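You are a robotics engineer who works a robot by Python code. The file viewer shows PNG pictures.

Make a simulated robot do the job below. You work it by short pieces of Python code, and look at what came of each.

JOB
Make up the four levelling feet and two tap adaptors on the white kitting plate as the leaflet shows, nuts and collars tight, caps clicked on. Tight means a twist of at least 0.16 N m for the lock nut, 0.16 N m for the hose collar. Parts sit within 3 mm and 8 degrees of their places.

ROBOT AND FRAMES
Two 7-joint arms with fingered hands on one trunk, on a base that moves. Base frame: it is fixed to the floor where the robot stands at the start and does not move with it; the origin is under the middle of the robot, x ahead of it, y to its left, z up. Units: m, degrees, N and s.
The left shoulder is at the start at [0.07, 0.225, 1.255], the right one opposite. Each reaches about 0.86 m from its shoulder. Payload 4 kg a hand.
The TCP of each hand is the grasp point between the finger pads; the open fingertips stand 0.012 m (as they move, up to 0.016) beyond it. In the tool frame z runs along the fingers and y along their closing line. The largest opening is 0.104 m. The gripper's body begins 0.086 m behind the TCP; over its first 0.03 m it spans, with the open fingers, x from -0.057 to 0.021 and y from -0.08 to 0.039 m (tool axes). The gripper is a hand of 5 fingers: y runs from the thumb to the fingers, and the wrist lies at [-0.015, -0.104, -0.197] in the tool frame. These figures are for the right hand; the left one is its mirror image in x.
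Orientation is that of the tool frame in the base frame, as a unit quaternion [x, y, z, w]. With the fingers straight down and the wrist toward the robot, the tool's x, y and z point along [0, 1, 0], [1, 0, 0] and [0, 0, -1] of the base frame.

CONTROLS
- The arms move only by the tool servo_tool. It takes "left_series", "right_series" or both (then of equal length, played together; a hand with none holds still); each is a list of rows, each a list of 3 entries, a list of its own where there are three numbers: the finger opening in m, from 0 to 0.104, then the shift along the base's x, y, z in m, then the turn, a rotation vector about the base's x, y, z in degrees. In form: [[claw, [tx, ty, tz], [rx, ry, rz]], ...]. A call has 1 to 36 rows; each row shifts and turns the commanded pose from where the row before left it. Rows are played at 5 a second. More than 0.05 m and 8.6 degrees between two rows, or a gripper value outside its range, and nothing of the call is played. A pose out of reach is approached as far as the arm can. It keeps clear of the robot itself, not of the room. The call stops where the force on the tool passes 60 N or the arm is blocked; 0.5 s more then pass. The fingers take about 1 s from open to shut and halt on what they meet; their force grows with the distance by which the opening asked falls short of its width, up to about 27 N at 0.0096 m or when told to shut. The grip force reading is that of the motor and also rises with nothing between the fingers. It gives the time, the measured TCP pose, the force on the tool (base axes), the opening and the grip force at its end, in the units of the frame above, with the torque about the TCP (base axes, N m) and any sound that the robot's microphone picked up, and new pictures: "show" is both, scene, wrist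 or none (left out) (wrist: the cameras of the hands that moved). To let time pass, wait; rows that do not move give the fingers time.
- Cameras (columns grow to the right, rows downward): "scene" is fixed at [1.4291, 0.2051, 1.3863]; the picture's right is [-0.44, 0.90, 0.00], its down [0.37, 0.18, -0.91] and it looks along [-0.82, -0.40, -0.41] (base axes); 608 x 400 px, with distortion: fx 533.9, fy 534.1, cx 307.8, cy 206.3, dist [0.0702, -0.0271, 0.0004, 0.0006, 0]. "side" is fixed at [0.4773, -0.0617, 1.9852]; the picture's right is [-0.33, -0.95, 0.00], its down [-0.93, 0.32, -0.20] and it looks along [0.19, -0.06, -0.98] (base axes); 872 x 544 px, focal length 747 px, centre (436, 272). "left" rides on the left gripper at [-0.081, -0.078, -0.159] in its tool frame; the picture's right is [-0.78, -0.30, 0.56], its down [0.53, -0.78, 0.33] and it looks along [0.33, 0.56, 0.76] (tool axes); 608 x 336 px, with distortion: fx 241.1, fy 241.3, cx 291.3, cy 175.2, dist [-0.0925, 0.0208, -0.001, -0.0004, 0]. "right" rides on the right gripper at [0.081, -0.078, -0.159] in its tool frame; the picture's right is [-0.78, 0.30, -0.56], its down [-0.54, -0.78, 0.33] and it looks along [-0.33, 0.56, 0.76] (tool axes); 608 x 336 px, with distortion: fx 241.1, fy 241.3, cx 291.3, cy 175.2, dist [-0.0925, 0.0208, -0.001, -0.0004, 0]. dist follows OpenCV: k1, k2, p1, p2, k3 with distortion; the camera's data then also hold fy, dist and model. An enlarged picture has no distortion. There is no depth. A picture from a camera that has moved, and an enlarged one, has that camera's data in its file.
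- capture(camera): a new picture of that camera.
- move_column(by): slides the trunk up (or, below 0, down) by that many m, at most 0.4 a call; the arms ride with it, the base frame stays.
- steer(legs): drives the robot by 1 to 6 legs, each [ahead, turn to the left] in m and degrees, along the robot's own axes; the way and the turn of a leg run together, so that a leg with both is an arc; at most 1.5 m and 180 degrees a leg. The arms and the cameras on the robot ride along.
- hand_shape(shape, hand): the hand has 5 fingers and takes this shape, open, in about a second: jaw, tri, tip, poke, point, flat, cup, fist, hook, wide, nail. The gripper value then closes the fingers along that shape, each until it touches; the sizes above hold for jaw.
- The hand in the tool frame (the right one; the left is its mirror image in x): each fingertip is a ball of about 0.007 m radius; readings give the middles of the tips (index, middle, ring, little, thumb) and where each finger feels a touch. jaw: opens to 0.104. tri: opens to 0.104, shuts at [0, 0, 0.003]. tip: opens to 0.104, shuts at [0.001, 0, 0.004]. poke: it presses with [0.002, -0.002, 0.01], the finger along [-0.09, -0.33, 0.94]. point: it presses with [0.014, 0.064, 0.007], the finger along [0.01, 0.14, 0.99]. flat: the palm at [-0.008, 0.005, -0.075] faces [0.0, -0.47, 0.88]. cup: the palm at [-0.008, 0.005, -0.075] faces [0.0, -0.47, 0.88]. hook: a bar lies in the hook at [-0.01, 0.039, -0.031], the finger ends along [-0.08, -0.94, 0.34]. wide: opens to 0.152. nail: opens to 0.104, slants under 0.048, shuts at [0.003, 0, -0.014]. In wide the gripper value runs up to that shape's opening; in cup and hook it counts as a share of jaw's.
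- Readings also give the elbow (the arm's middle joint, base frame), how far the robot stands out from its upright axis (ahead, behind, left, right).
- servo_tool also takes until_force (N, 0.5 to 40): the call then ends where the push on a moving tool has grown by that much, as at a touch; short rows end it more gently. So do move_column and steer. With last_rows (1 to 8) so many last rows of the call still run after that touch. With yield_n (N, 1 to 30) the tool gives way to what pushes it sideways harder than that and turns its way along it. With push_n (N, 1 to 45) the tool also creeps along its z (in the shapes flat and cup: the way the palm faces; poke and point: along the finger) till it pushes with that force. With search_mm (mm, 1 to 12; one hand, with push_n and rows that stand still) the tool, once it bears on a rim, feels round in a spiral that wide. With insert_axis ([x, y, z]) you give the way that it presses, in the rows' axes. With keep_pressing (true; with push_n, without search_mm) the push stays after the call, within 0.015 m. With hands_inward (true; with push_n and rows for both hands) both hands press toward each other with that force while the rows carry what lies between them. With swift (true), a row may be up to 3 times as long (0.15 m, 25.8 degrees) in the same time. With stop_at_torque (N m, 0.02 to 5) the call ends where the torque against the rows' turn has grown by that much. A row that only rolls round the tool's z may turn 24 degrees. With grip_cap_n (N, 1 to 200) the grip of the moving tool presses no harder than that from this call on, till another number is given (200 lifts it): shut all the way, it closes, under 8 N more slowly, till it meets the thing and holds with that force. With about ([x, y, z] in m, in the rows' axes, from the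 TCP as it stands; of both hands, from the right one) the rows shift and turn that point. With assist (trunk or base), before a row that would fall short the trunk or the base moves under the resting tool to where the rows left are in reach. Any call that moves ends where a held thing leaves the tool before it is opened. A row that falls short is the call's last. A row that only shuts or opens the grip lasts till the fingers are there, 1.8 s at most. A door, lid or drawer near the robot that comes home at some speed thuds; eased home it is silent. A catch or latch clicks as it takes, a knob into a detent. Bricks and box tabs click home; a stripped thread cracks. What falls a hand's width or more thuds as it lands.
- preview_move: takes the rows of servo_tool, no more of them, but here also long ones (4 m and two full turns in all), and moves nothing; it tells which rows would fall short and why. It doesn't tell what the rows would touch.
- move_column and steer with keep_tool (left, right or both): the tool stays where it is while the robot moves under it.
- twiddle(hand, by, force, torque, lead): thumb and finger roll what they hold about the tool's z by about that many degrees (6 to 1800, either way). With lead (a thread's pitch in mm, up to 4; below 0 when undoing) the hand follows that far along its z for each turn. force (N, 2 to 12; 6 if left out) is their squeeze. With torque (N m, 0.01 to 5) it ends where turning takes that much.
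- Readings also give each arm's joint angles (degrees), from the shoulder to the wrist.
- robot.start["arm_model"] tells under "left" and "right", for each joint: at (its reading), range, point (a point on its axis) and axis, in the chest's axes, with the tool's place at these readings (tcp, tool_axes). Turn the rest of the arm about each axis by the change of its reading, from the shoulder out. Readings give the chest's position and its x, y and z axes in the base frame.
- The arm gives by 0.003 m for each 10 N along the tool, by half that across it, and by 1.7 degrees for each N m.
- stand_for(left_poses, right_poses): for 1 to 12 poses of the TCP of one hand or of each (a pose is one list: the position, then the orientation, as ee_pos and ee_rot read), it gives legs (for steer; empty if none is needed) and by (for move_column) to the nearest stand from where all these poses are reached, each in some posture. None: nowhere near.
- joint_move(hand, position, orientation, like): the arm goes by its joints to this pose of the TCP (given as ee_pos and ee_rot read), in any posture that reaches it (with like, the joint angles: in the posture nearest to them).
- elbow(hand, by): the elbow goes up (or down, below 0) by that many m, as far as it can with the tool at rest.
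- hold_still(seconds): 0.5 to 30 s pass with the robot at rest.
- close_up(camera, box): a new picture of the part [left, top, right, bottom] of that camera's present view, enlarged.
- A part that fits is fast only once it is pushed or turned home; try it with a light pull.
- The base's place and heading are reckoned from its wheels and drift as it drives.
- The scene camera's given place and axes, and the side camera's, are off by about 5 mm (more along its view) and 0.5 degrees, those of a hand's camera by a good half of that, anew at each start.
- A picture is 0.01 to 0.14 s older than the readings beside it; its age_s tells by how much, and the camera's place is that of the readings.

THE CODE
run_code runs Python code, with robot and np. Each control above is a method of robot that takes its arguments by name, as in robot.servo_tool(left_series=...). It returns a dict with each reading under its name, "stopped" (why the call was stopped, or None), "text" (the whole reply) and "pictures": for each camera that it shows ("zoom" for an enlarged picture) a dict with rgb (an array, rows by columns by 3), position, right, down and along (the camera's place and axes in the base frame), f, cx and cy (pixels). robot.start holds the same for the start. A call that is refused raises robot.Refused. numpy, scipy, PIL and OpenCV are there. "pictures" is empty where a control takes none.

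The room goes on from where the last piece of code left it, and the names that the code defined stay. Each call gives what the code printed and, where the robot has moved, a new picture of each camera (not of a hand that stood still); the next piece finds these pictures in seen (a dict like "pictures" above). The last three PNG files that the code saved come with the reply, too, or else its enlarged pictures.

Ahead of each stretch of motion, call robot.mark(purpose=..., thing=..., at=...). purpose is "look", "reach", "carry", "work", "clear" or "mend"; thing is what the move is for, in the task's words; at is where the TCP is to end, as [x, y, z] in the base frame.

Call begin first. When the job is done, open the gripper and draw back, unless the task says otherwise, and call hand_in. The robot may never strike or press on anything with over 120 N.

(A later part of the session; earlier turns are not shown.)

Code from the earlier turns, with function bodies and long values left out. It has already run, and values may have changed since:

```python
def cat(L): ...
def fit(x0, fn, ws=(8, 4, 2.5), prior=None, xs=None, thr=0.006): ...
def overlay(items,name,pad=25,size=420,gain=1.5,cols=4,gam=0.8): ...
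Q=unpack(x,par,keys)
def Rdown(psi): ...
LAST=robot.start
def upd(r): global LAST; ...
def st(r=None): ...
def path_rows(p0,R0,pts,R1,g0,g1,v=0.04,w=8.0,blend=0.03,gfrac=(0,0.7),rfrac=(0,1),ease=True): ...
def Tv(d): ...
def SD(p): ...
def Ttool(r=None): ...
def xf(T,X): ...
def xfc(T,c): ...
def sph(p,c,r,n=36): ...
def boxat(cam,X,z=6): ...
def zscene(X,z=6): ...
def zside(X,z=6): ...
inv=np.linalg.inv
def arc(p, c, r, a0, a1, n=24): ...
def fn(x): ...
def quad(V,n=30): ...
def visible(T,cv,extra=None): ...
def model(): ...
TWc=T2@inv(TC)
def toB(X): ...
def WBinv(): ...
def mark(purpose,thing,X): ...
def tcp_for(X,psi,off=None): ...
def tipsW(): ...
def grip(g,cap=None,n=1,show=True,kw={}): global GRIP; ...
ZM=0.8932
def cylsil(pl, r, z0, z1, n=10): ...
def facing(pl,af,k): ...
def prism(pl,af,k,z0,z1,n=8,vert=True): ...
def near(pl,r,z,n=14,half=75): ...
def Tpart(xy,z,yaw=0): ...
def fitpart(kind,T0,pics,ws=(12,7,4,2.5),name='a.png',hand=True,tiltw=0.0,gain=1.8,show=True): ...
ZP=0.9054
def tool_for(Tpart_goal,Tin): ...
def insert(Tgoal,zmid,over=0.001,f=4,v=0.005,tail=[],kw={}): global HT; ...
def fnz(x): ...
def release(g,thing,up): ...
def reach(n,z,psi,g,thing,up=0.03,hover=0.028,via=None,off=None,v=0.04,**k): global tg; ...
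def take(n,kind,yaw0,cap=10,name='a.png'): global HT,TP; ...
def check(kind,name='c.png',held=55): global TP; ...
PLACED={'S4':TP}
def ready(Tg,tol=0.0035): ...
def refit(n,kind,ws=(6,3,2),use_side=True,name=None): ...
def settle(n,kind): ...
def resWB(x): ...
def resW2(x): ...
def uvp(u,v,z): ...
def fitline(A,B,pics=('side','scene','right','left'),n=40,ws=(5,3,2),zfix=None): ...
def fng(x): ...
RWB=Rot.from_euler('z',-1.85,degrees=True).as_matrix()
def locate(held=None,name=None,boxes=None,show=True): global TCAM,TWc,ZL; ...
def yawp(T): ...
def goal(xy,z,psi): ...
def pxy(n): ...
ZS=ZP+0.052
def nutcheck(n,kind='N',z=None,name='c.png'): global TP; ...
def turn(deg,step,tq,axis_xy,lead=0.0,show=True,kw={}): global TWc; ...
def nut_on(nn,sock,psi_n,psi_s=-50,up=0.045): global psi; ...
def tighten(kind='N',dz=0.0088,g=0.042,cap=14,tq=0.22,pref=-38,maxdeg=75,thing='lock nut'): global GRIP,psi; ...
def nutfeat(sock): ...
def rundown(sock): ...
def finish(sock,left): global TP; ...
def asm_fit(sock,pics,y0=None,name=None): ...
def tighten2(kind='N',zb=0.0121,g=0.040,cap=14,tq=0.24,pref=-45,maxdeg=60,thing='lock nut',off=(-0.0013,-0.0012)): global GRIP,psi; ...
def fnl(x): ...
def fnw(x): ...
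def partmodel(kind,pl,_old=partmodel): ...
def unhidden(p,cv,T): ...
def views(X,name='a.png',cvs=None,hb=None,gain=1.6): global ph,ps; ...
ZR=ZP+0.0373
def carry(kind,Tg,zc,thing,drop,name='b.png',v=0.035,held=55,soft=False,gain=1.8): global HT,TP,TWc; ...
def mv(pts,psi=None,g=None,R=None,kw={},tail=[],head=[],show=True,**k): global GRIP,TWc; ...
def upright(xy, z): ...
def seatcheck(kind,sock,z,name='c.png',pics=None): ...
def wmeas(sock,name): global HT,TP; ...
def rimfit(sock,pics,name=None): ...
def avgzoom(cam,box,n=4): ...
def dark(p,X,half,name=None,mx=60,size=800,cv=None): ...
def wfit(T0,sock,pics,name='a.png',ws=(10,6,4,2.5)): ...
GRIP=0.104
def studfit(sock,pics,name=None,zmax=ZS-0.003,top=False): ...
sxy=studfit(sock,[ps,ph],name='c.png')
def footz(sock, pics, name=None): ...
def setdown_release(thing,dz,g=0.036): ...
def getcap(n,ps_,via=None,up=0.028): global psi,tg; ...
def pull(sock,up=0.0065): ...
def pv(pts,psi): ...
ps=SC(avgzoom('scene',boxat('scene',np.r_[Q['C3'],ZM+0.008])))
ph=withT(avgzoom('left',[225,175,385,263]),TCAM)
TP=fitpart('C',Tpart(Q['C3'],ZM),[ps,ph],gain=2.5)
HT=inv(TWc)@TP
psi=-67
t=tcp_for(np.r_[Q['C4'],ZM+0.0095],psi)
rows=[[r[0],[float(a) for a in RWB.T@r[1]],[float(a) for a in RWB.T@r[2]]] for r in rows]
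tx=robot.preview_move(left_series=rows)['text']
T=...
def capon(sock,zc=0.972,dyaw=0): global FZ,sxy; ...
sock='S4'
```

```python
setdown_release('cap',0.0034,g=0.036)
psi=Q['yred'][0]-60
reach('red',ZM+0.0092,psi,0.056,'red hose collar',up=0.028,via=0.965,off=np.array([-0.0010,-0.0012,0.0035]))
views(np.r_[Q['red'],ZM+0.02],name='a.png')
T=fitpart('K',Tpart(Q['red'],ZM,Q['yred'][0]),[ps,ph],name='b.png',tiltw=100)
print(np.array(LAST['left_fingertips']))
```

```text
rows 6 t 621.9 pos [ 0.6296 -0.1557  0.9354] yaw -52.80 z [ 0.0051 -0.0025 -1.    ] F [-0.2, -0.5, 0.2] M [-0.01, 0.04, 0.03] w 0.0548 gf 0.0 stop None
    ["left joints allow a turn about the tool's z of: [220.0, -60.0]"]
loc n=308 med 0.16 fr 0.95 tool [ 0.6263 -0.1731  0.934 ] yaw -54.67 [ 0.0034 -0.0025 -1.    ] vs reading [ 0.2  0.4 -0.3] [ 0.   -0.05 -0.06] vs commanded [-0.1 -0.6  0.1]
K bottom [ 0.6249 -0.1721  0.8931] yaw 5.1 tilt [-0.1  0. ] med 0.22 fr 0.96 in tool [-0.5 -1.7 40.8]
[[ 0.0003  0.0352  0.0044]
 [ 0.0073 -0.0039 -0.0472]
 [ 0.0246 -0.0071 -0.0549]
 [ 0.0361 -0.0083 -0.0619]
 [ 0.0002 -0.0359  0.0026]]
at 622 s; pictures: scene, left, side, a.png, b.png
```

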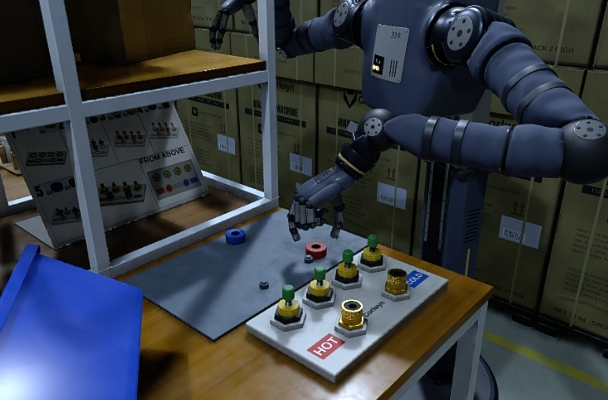

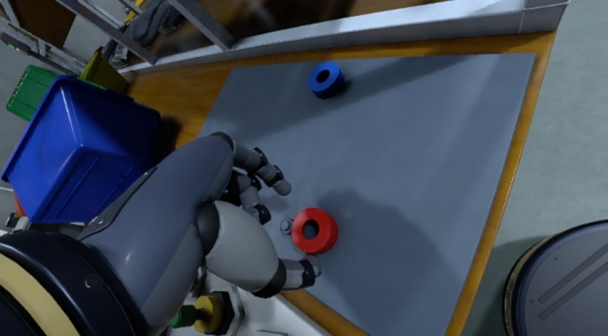

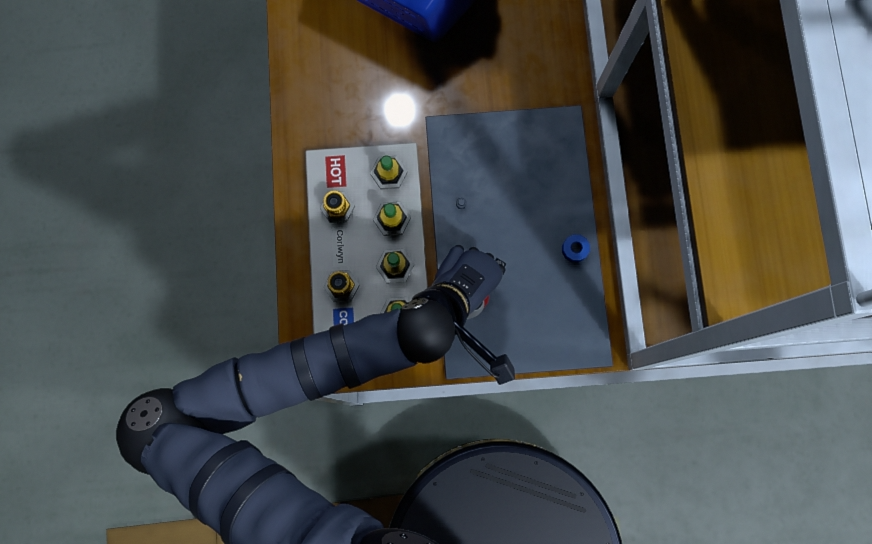

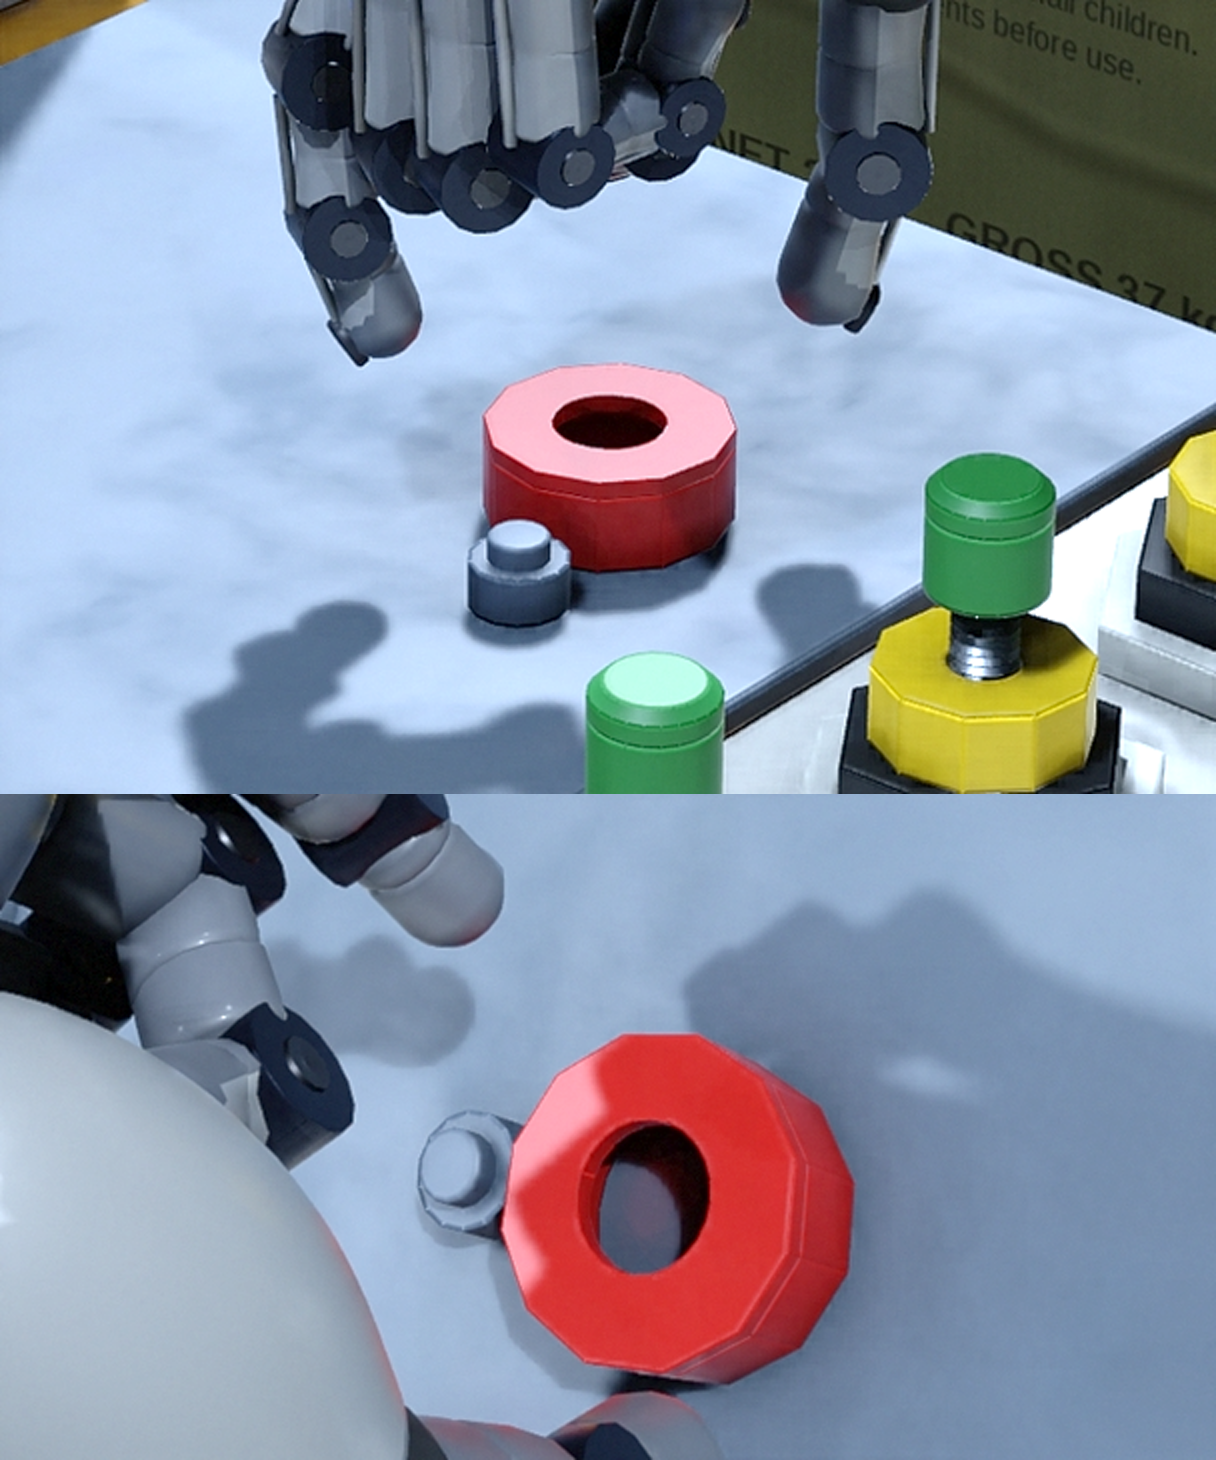

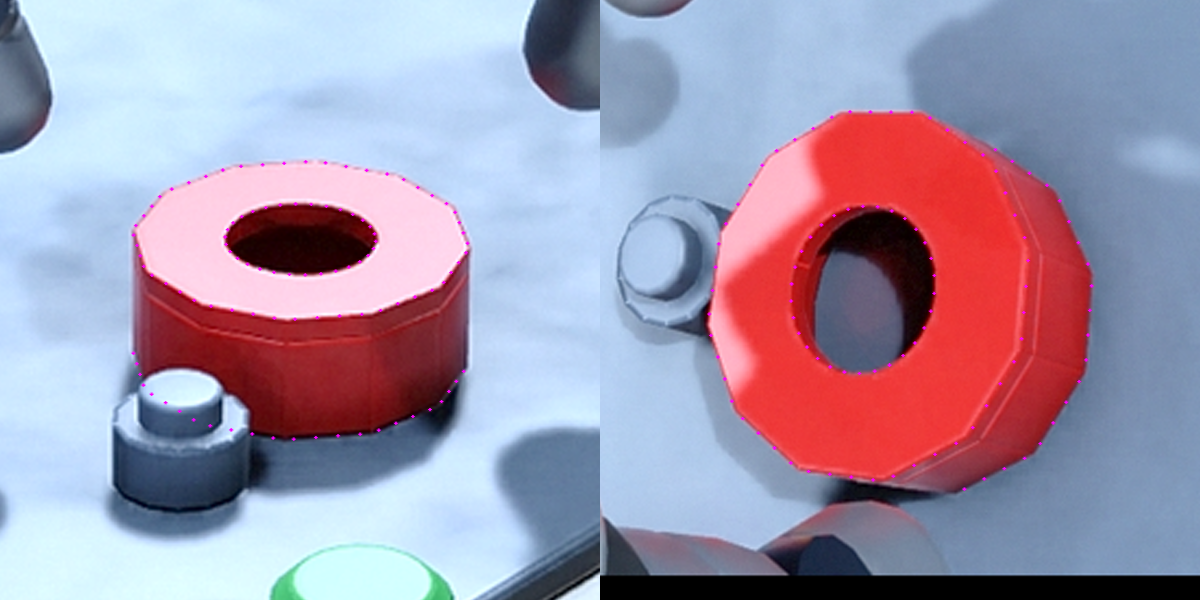

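```python
take('red','K',Q['yred'][0],cap=7.5); print(LAST.get('left_touch'))
```

```text
t 625.1 pos [ 0.6302 -0.155   0.9083] yaw -52.66 z [ 0.0051 -0.0025 -1.    ] F [-0.2, 0.5, -0.3] M [-0.01, 0.05, 0.03] w 0.0338 gf 7.0 stop None
    ["left joints allow a turn about the tool's z of: [220.0, -70.0]"]
   tips [[0.0001, 0.0231, 0.0039], [-0.0002, -0.0261, 0.0032]]
loc n=205 med 0.21 fr 0.96 tool [ 0.6277 -0.1729  0.9062] yaw -54.70 [ 0.0023 -0.0023 -1.    ] vs reading [ 0.8  0.7 -0.1] [ 0.04 -0.08  0.13] vs commanded [ 1.3 -0.4  0.3]
K bottom [ 0.6258 -0.1728  0.8934] yaw 4.8 tilt [-0.1 -0.1] med 0.27 fr 0.90 in tool [-1.5 -1.3 12.8]
[[0.0, 0.019, 0.0044], None, None, None, [-0.0002, -0.0198, 0.0028]]
at 625 s; pictures: scene, left, side, a.png
```

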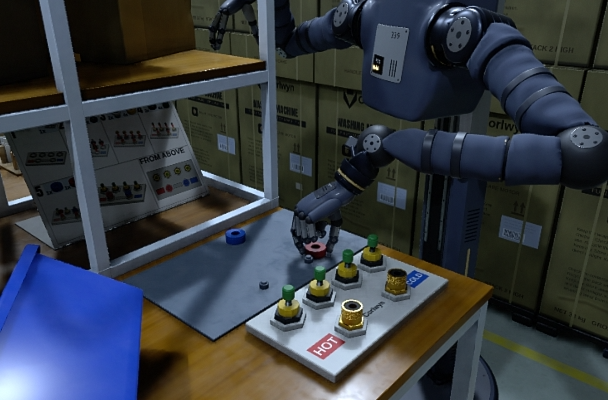

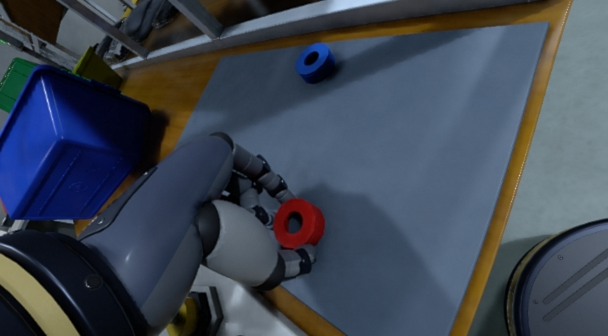

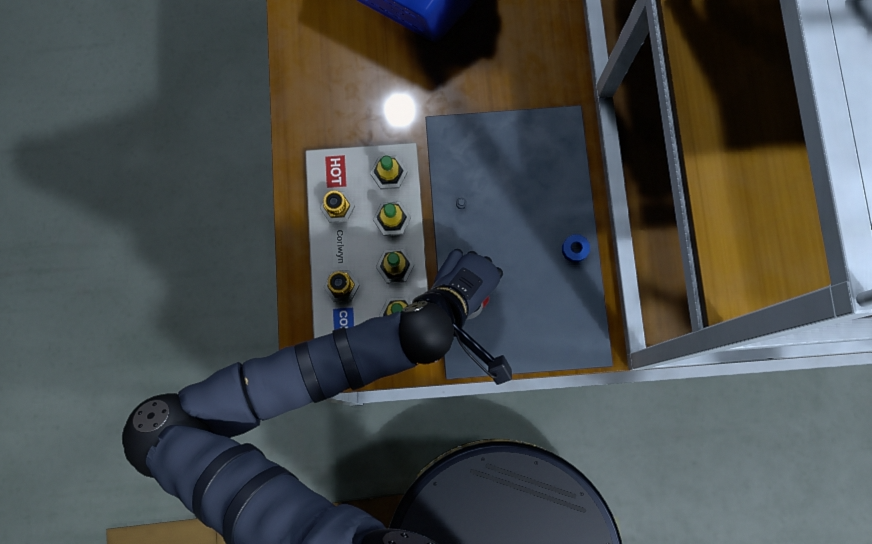

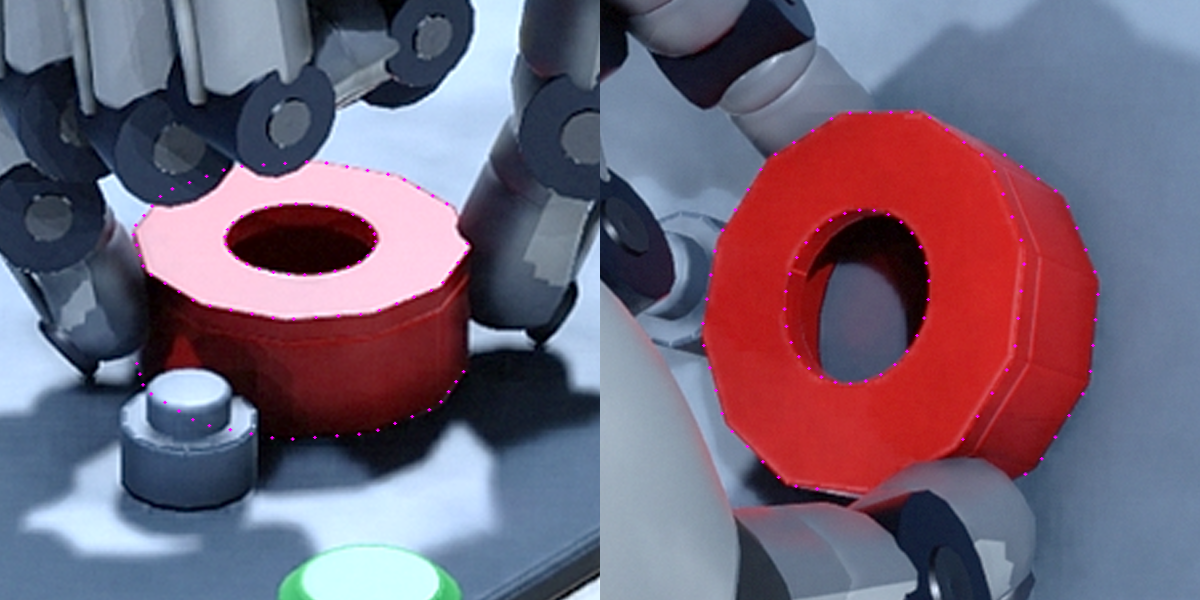

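```python
sock='SH'
carry('K',goal(pxy(sock),ZR+0.006,-50),0.977,'red hose collar',0.014,held=45)
def barrelfit(sock,pics,name=None):
    xy=pxy(sock); loc=[]
    for p in pics:
        pl=p['position']-np.r_[xy,0]; c=cat([near(pl,.0151,ZR,30,80),cylsil(pl,.0150,ZR-0.021,ZR-0.014,6),near(pl,.0150,ZP+0.0131,24,70)])
        cw=xfc(Tpart(xy,0),c); k=unhidden(p,cw,None); o=np.array(p['position'])
        for h in (0,0.008,0.016):
            t=(TP[2,3]+h-cw[0][:,2])/(o[2]-cw[0][:,2]); X=cw[0]+(o-cw[0])*t[:,None]; k&=~((t>0)&(np.linalg.norm(X[:,:2]-TP[:2,3],axis=1)<0.0205))
        loc.append((c[0][k],c[1][k]))
    fn=lambda d:[(p,xfc(Tpart(xy+d,0),c)) for p,c in zip(pics,loc) if len(c[0])]
    d,med,fr=fit(np.zeros(2),fn,ws=(6,4,2.5),xs=[1e-3]*2,prior=lambda d:d*300); print('barrel shift mm',(d*1000).round(2),[len(c[0]) for c in loc],round(med,2),round(fr,2))
    if name: overlay(fn(d),name,size=600,pad=70,gain=1.6)
    return xy+d
sxy=barrelfit(sock,[ps,ph],name='c.png')
```

```text
rows 12 t 628.1 pos [0.8201 0.0025 0.9627] yaw -48.06 z [ 0.0052 -0.0023 -1.    ] F [-0.1, -0.6, -0.3] M [0.01, 0.0, -0.01] w 0.0331 gf 7.4 stop None
    ["left joints allow a turn about the tool's z of: [160.0, -170.0]"]
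loc n=380 med 0.22 fr 0.92 tool [ 0.8218 -0.0202  0.9613] yaw -50.01 [ 0.0025 -0.003  -1.    ] vs reading [-0.1 -0.9 -0.6] [ 0.08 -0.11  0.06] vs commanded [-0.4  2.  -0.2]
K bottom [ 0.8201 -0.0202  0.9477] yaw 10.1 tilt [-0.1 -0.1] med 0.26 fr 0.90 in tool [-1.3 -1.2 13.6]
   off mm [-0.1  2.1 -1. ] [[0.0, 0.0181, 0.0041], None, None, None, [-0.0001, -0.0214, 0.0032]]
barrel shift mm [0.18 0.08] [52, 28] 0.37 0.86
at 628 s; pictures: scene, left, side, b.png, c.png
```

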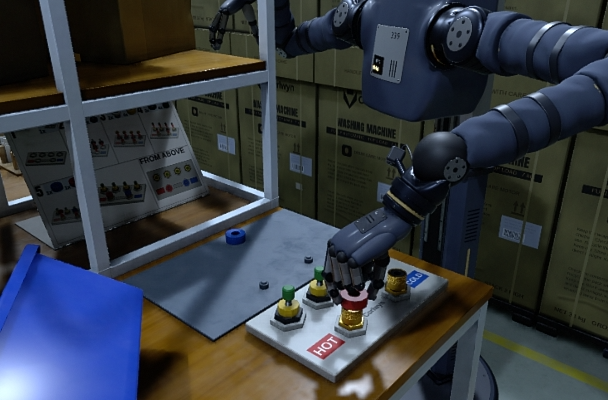

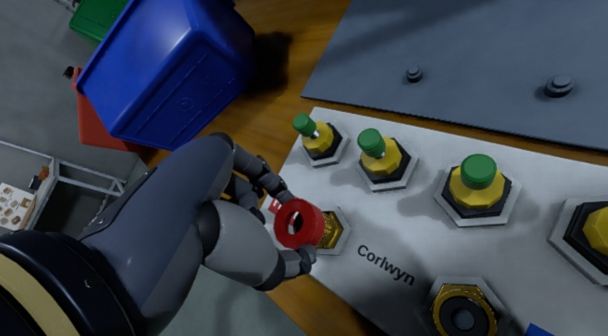

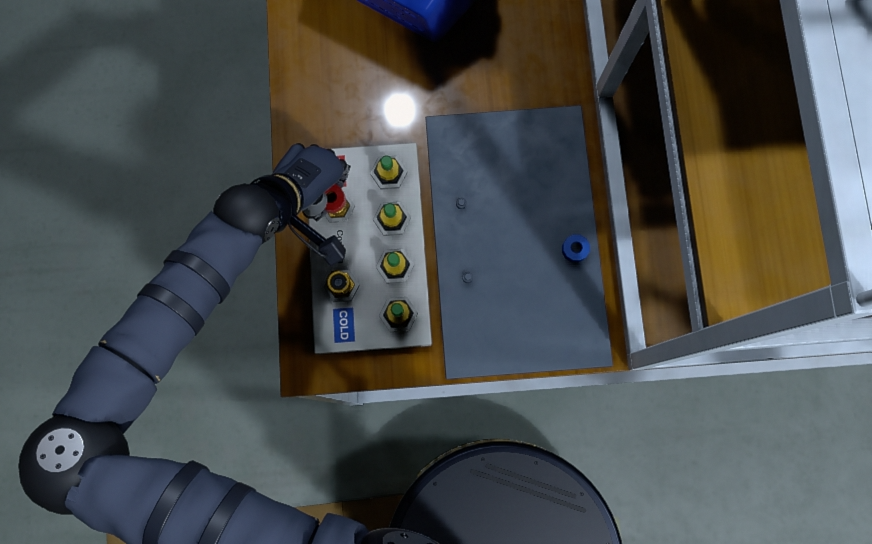

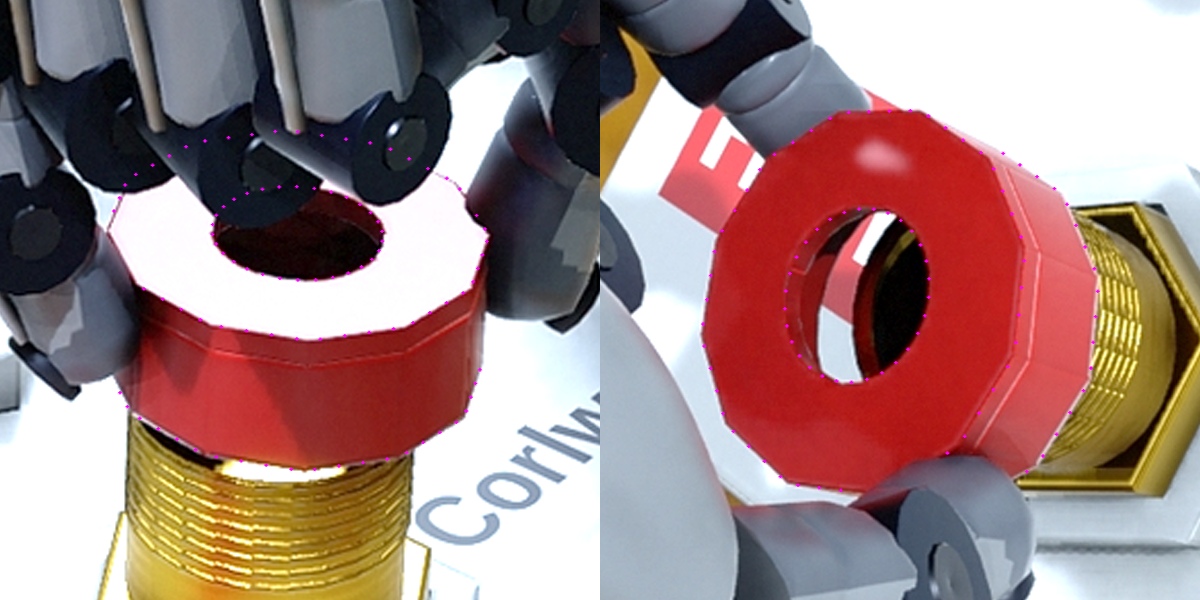

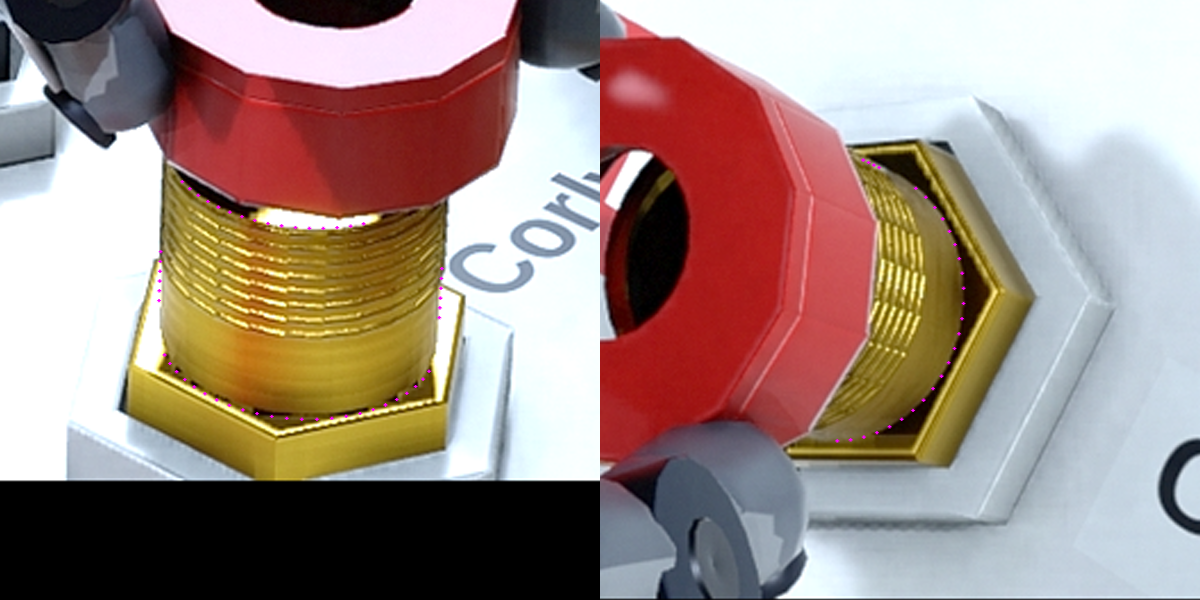

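```python
Tg=Tpart(sxy,ZR+0.0022,yawp(TP)); G=tool_for(Tg,HT)
mark('carry','red hose collar',G[:3,3]-[0,0,0.010])
mv([G[:3,3]],R=G[:3,:3],v=0.003)
check('K',name=None,held=45); HT=inv(TWc)@TP; e=(TP[:2,3]-sxy)*1000; print('off',e.round(1))
if np.linalg.norm(e)<1.0:
    r=insert(Tpart(sxy,ZR-0.013,yawp(TP)),ZR+0.001,over=0,f=3,v=0.003)
    check('K',held=45); print('collar on by mm',(ZR-TP[2,3])*1000, LAST.get('left_touch'))
```

```text
rows 2 t 628.7 pos [0.8212 0.0012 0.961 ] yaw -48.16 z [ 0.007  -0.0016 -1.    ] F [-0.9, 0.3, 0.2] M [-0.01, -0.01, 0.01] w 0.0331 gf 7.3 stop None
    ["left joints allow a turn about the tool's z of: [160.0, -170.0]"]
loc n=373 med 0.18 fr 0.91 tool [ 0.8224 -0.0224  0.9595] yaw -50.07 [ 0.0039 -0.0017 -1.    ] vs reading [-0.  -0.3  0. ] [ 0.07 -0.02 -0.02] vs commanded [ 0.3 -0.2  1. ]
K bottom [ 0.8208 -0.0224  0.9459] yaw 9.9 tilt [-0.2 -0.2] med 0.25 fr 0.86 in tool [-1.3 -1.1 13.6]
off [ 0.3 -0.2]
rows 6 t 630.4 pos [0.8212 0.0002 0.9486] yaw -48.16 z [ 0.0007 -0.0019 -1.    ] F [-0.7, 0.3, 0.6] M [0.02, -0.04, 0.02] w 0.0332 gf 7.5 stop stopped in row 6 (left hand): the force on the tool changed by as much as was asked; the commanded pose now lies on the row's line, as far along as the tool got
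    ["left joints allow a turn about the tool's z of: [160.0, -170.0]", "stopped in row 6 (left hand): the force on the tool changed by as much as was asked; the commanded pose now lies on the row's line, as far along as the tool got"]
loc n=347 med 0.19 fr 0.96 tool [ 0.8223 -0.0225  0.9486] yaw -50.02 [-0.0002 -0.0022 -1.    ] vs reading [ 0.7  0.  -1.3] [ 0.01  0.02 -0.01] vs commanded [-0.3  1.1  1.3]
K bottom [ 0.8205 -0.0224  0.9352] yaw 9.9 tilt [-0.  -0.2] med 0.26 fr 0.89 in tool [-1.4 -1.2 13.4]
collar on by mm 7.481839133079982 [[-0.0002, 0.0181, 0.0045], None, None, None, [0.0002, -0.0207, 0.0034]]
at 630 s; pictures: scene, left, side, c.png
```

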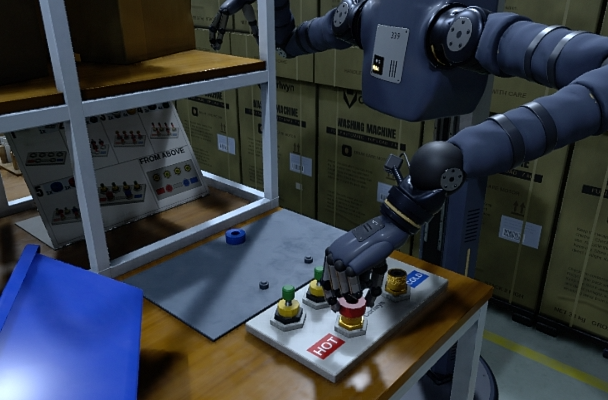

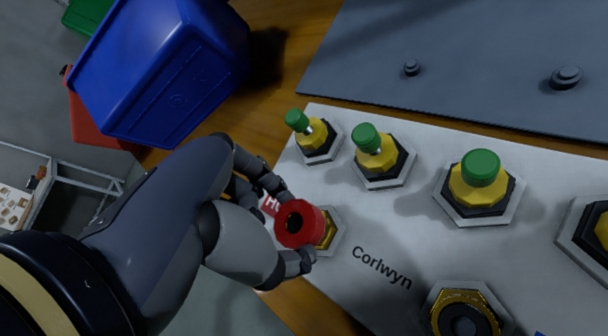

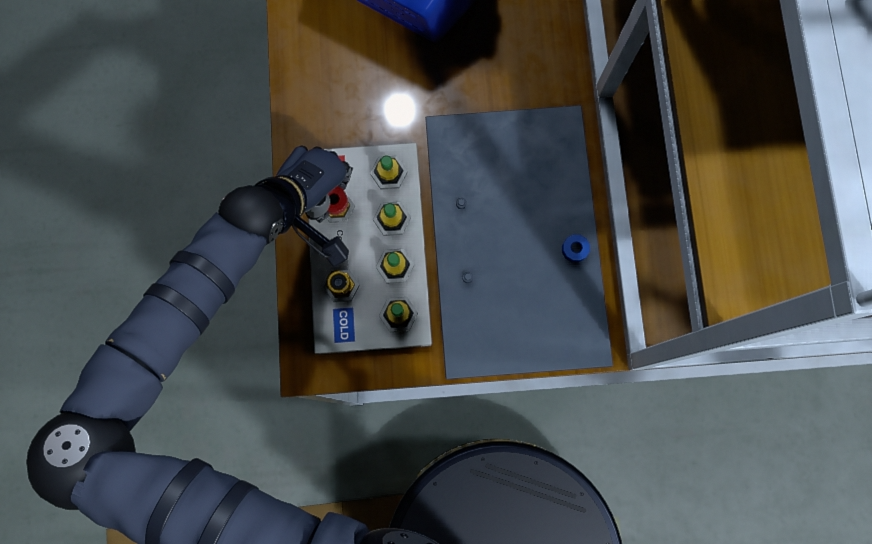

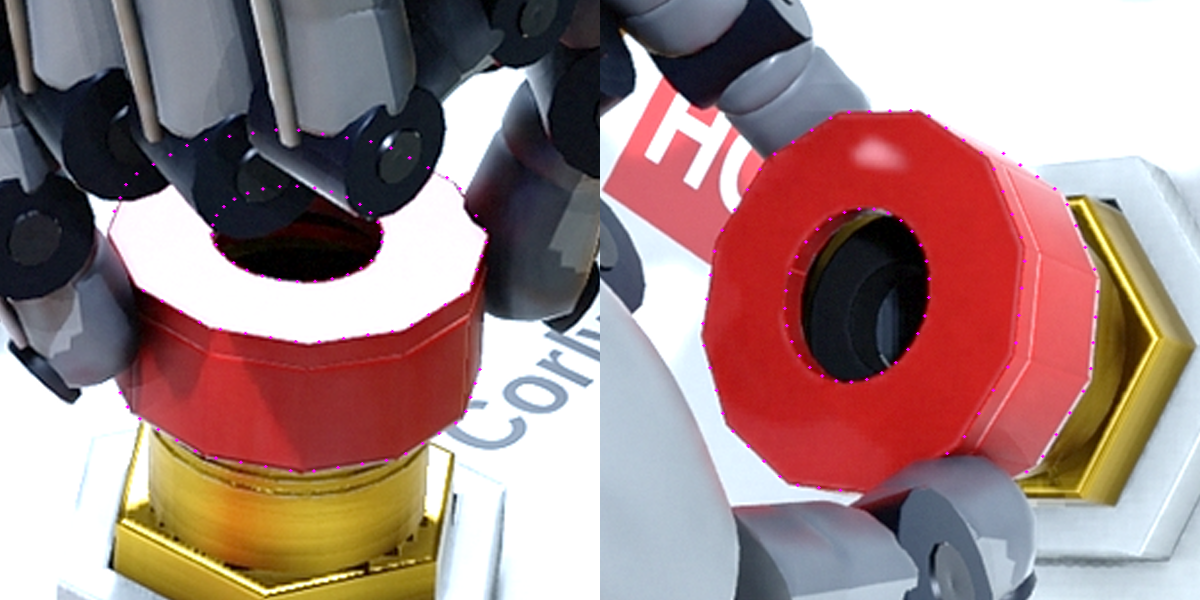

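```python
PLACED['SH'][:2,3]=sxy
mark('work','red hose collar',TWc[:3,3]-[0,0,0.003])
z0=TP[2,3]; HT=inv(TWc)@TP
r=upd(robot.twiddle(hand='left',by=600,force=6,lead=1.8)); st()
nutcheck(sock,kind='K'); print('sank mm',(z0-TP[2,3])*1000,'on by',(ZR-TP[2,3])*1000); print(np.array(LAST['left_fingertips'])[[0,4]])
```

```text
t 668.4 pos [0.8211 0.0007 0.9462] yaw -48.16 z [ 0.0007 -0.0019 -1.    ] F [-1.4, -0.5, -0.4] M [0.0, 0.01, -0.01] w 0.0421 gf 0.1 stop None
    ['fingers rolled: 599.0', 'strokes: 19']
loc n=355 med 0.20 fr 0.92 tool [ 0.8224 -0.0227  0.9454] yaw -50.04 [ 0.0001 -0.0019 -1.    ] vs reading [ 0.  -0.7 -0.3] [ 0.06 -0.07  0.02] vs commanded [ 0.1 -0.2 -3.2]
K bottom [ 0.8199 -0.0228  0.9313] yaw 8.8 tilt [0.1 0. ] med 0.25 fr 0.93 in tool [-2.  -1.6 14.1]
sank mm 3.943281686334732 on by 11.425120819414714
[[-0.0007  0.0282  0.0037]
 [ 0.     -0.0307  0.0031]]
at 668 s; pictures: scene, left, side, c.png
```

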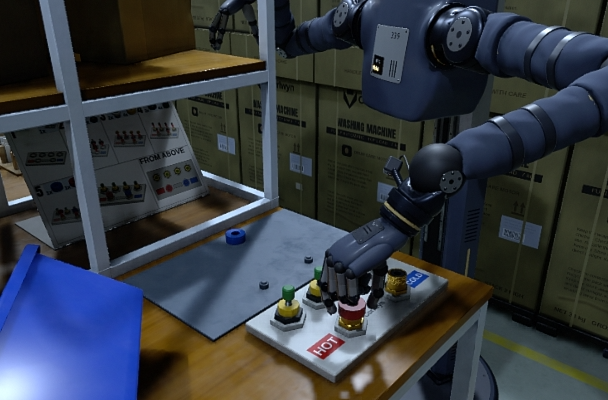

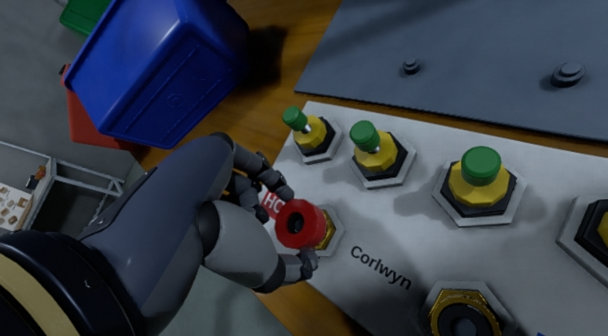

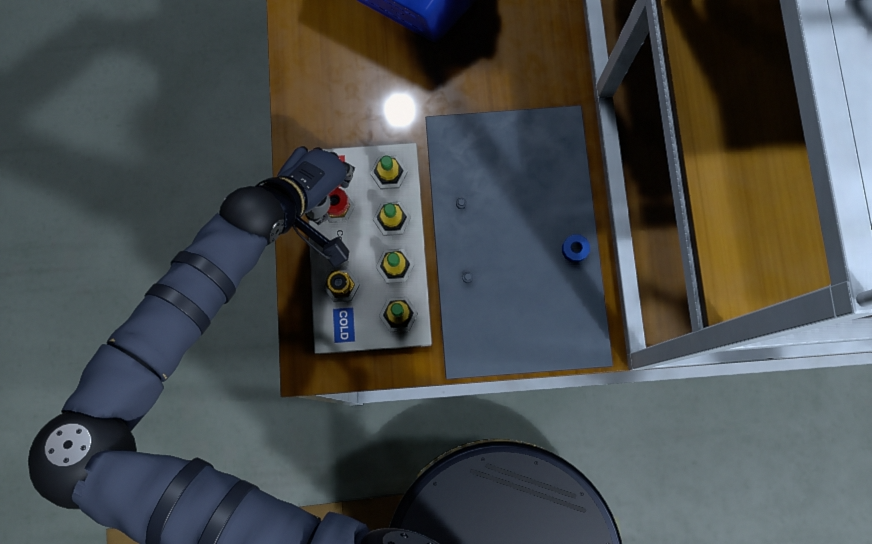

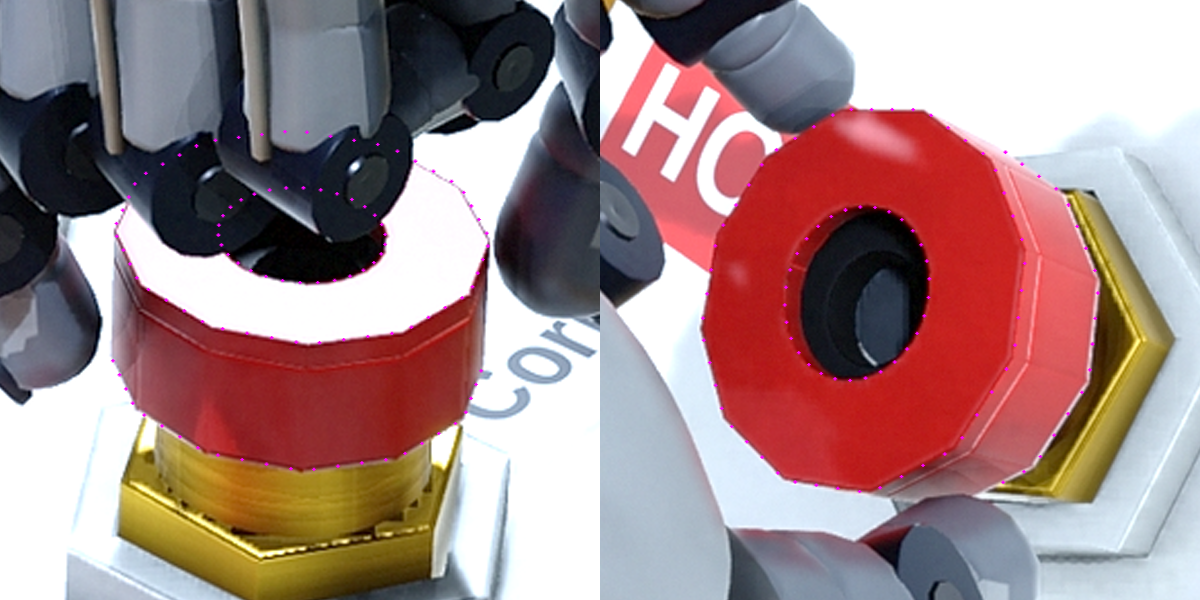

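```python
mark('work','red hose collar',TWc[:3,3]-[0,0,0.002])
z0=TP[2,3]; HT=inv(TWc)@TP
r=upd(robot.twiddle(hand='left',by=280,force=6,lead=2.4)); st()
nutcheck(sock,kind='K',z=z0-0.0012); print('sank mm',(z0-TP[2,3])*1000,'on by',(ZR-TP[2,3])*1000); print(np.array(LAST['left_fingertips'])[[0,4]])
```

```text
t 689.0 pos [0.8209 0.0007 0.946 ] yaw -48.16 z [ 0.0007 -0.0019 -1.    ] F [-0.2, 0.2, 0.6] M [0.01, 0.02, 0.0] w 0.0426 gf 0.1 stop it turns too hard, or the strokes slip, at about 0.29 N m
    ['fingers rolled: 266.0', 'strokes: 9', 'stopped: it turns too hard, or the strokes slip, at about 0.29 N m']
loc n=354 med 0.20 fr 0.92 tool [ 0.8222 -0.0227  0.9452] yaw -50.03 [ 0.0001 -0.0018 -1.    ] vs reading [-0.  -0.7 -0.4] [ 0.06 -0.06  0.01] vs commanded [-0.2 -0.  -0.2]
K bottom [ 0.8199 -0.0228  0.93  ] yaw 13.7 tilt [0.1 0.1] med 0.30 fr 0.89 in tool [-1.8 -1.5 15.2]
sank mm 1.3087103160700497 on by 12.733831135484763
[[-0.0037  0.0278  0.0043]
 [ 0.0035 -0.0309  0.003 ]]
at 689 s; pictures: scene, side, c.png
```

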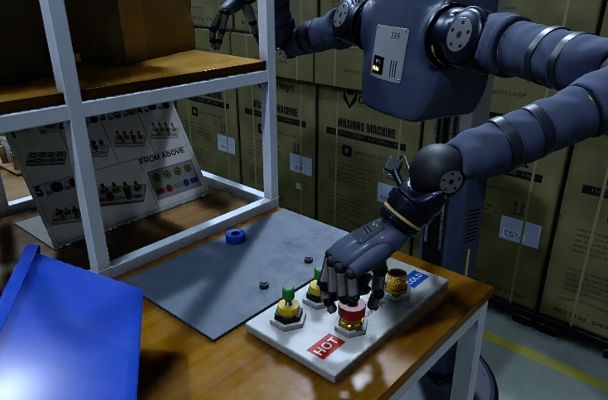

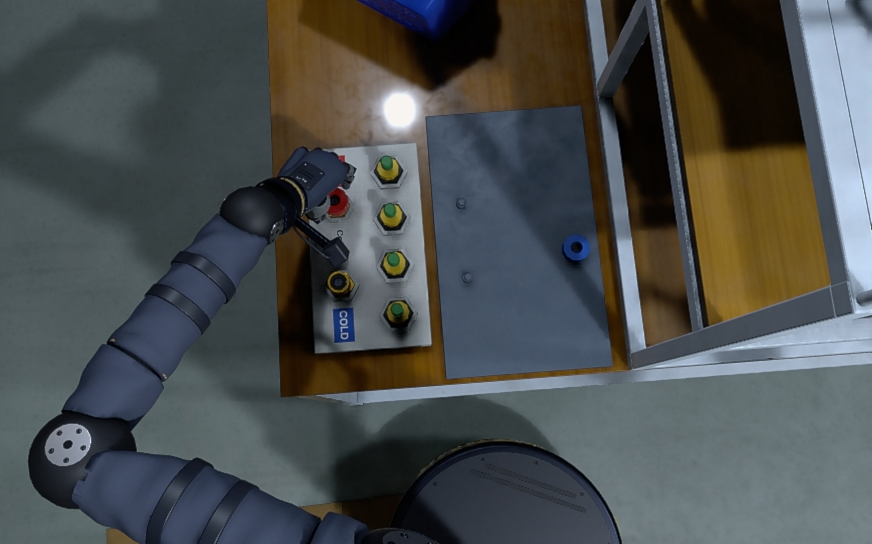

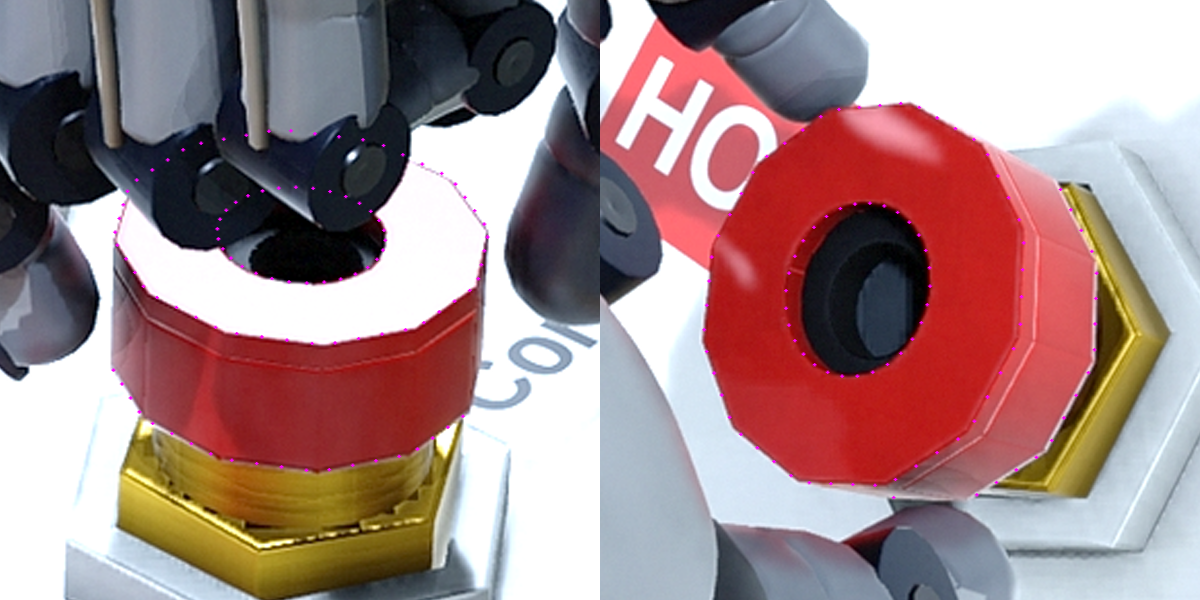

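```python
y_before=yawp(TP)
r=tighten2(kind='K',zb=0.0121,g=0.048,cap=14,tq=0.24,pref=-45,maxdeg=45,thing='red hose collar')
upd(robot.hold_still(seconds=0.5)); st()
HT=inv(TWc)@Tpart(TP[:2,3],TP[2,3],0)
nutcheck(sock,kind='K',z=ZR-0.0128); print('on by',(ZR-TP[2,3])*1000,'collar turned',(y_before-yawp(TP))%30)
```

```text
pinch error [ 0.1  0.1 -0.1]
t 691.1 pos [0.8188 0.0009 0.9422] yaw -44.61 z [-0.0018 -0.0008 -1.    ] F [0.2, 2.0, 0.3] M [0.02, -0.02, -0.02] w 0.0329 gf 14.7 stop None
    ["left joints allow a turn about the tool's z of: [160.0, -170.0]"]
   tips [[0.0009, 0.0226, 0.004], [0.0004, -0.025, 0.0036]]
t 692.7 pos [0.8189 0.0009 0.9424] yaw -55.92 z [-0.0013 -0.0025 -1.    ] F [-1.1, 1.2, -0.4] M [-0.03, -0.01, 0.11] w 0.0325 gf 14.5 stop stopped in row 5 (left hand): the torque grew by the amount asked; the commanded pose is now the measured one
    ["left joints allow a turn about the tool's z of: [150.0, -180.0]", 'stopped in row 5 (left hand): the torque grew by the amount asked; the commanded pose is now the measured one']
   turned 11.3 [[-0.0011, 0.0228, 0.0046], [0.0004, -0.025, 0.0036]] [[-0.0013, 0.0193, 0.0042], None, None, None, [-0.0004, -0.0198, 0.003]]
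t 693.2 pos [0.819  0.0009 0.9424] yaw -55.92 z [-0.0013 -0.0025 -1.    ] F [-1.7, 0.2, 0.1] M [0.04, 0.01, 0.13] w 0.0325 gf 14.0 stop None
loc n=410 med 0.24 fr 0.91 tool [ 0.8216 -0.0226  0.9417] yaw -57.80 [-0.0024 -0.0032 -1.    ] vs reading [-0.3  0.1 -0.3] [-0.02 -0.01  0.02] vs commanded [-0.1  0.2 -0.5]
K bottom [ 0.82   -0.0229  0.93  ] yaw 4.5 tilt [ 0.3 -0.2] med 0.24 fr 0.88 in tool [-1.5 -0.7 11.7]
on by 12.704717550431234 collar turned 9.116826503534647
at 693 s; pictures: scene, left, side, c.png
```

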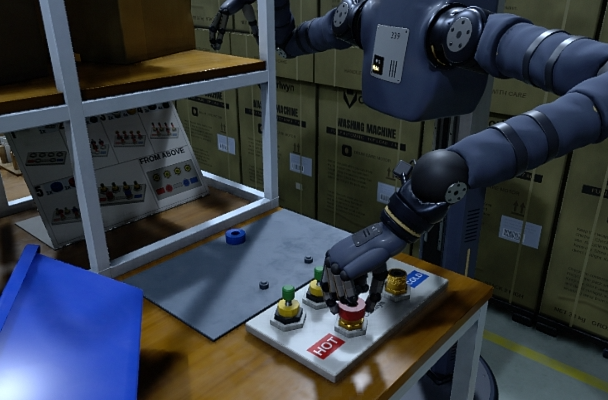

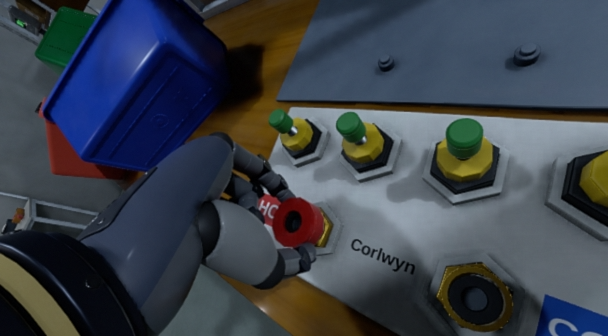

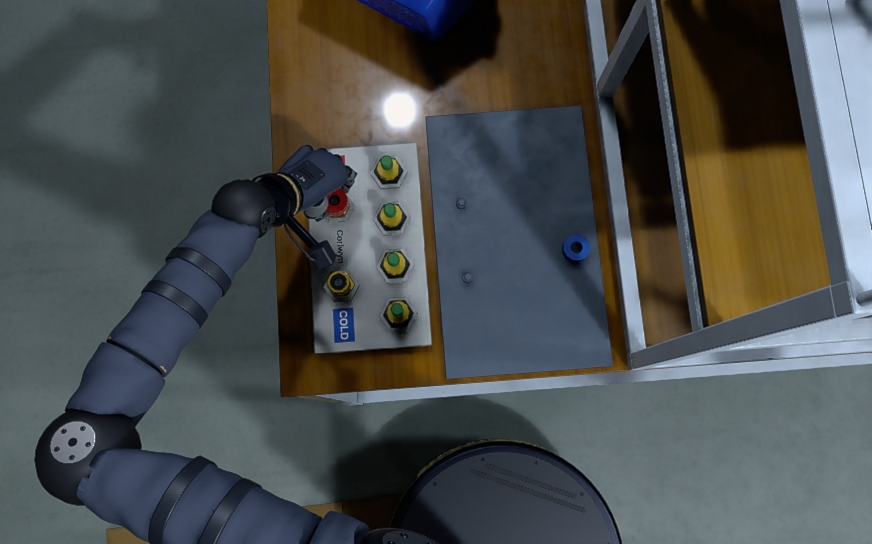

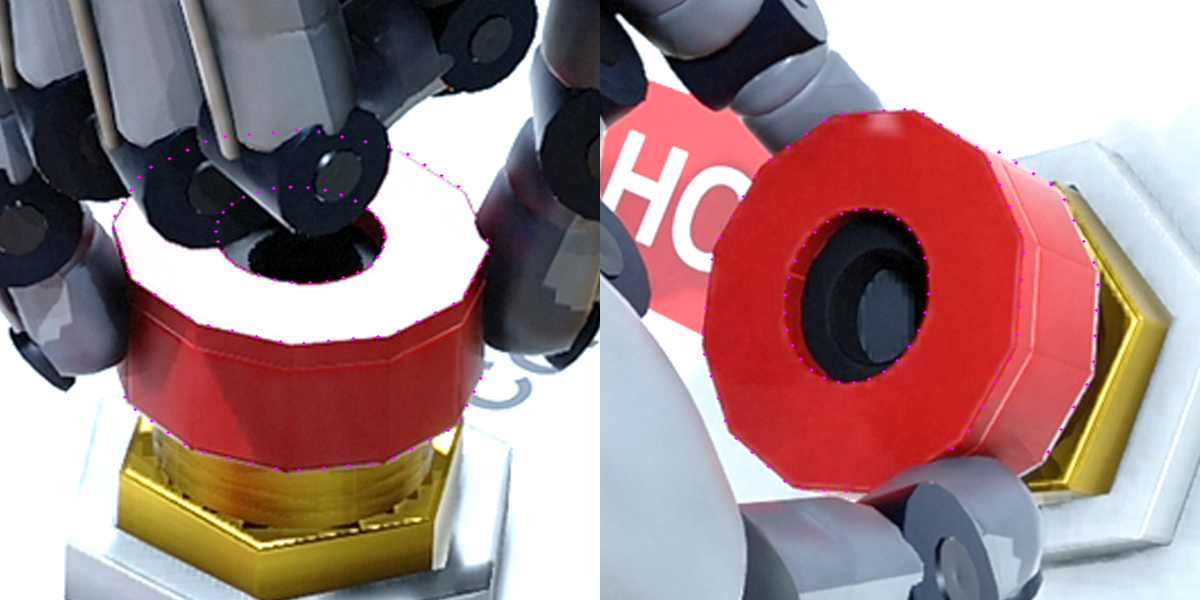

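```python
y_before=yawp(TP)
mark('work','red hose collar',TWc[:3,3])
r=turn(5,1.25,0.18,TP[:2,3])
upd(robot.hold_still(seconds=0.5)); st()
HT=inv(TWc)@Tpart(TP[:2,3],TP[2,3],0)
nutcheck(sock,kind='K',z=ZR-0.0128); print('on by',(ZR-TP[2,3])*1000,'collar turned',(y_before-yawp(TP))%30)
```

```text
t 694.7 pos [0.819  0.0011 0.9424] yaw -60.93 z [ 0.0015 -0.0058 -1.    ] F [0.4, 1.5, 0.6] M [0.0, 0.01, 0.27] w 0.0325 gf 13.8 stop None
    ["left joints allow a turn about the tool's z of: [140.0, -190.0]"]
   turned 5.0 [[0.0002, 0.0229, 0.0036], [-0.0017, -0.0253, 0.0026]] [[-0.0005, 0.0191, 0.0041], None, None, None, [-0.0011, -0.0193, 0.0036]]
t 695.2 pos [0.8189 0.001  0.9423] yaw -60.93 z [ 0.0015 -0.0058 -1.    ] F [1.6, 0.4, 0.4] M [0.03, -0.05, 0.3] w 0.033 gf 14.1 stop None
loc n=435 med 0.22 fr 0.92 tool [ 0.8216 -0.0226  0.9416] yaw -62.86 [-0.0003 -0.0056 -1.    ] vs reading [0.5 0.3 0.4] [0.06 0.01 0.05] vs commanded [-0.  -0.2 -0.1]
K bottom [ 0.82   -0.0229  0.93  ] yaw 4.4 tilt [ 0.2 -0.1] med 0.23 fr 0.94 in tool [-1.6 -0.6 11.6]
on by 12.66887365292002 collar turned 0.15473874866965076
at 695 s; pictures: scene, left, side, c.png
```

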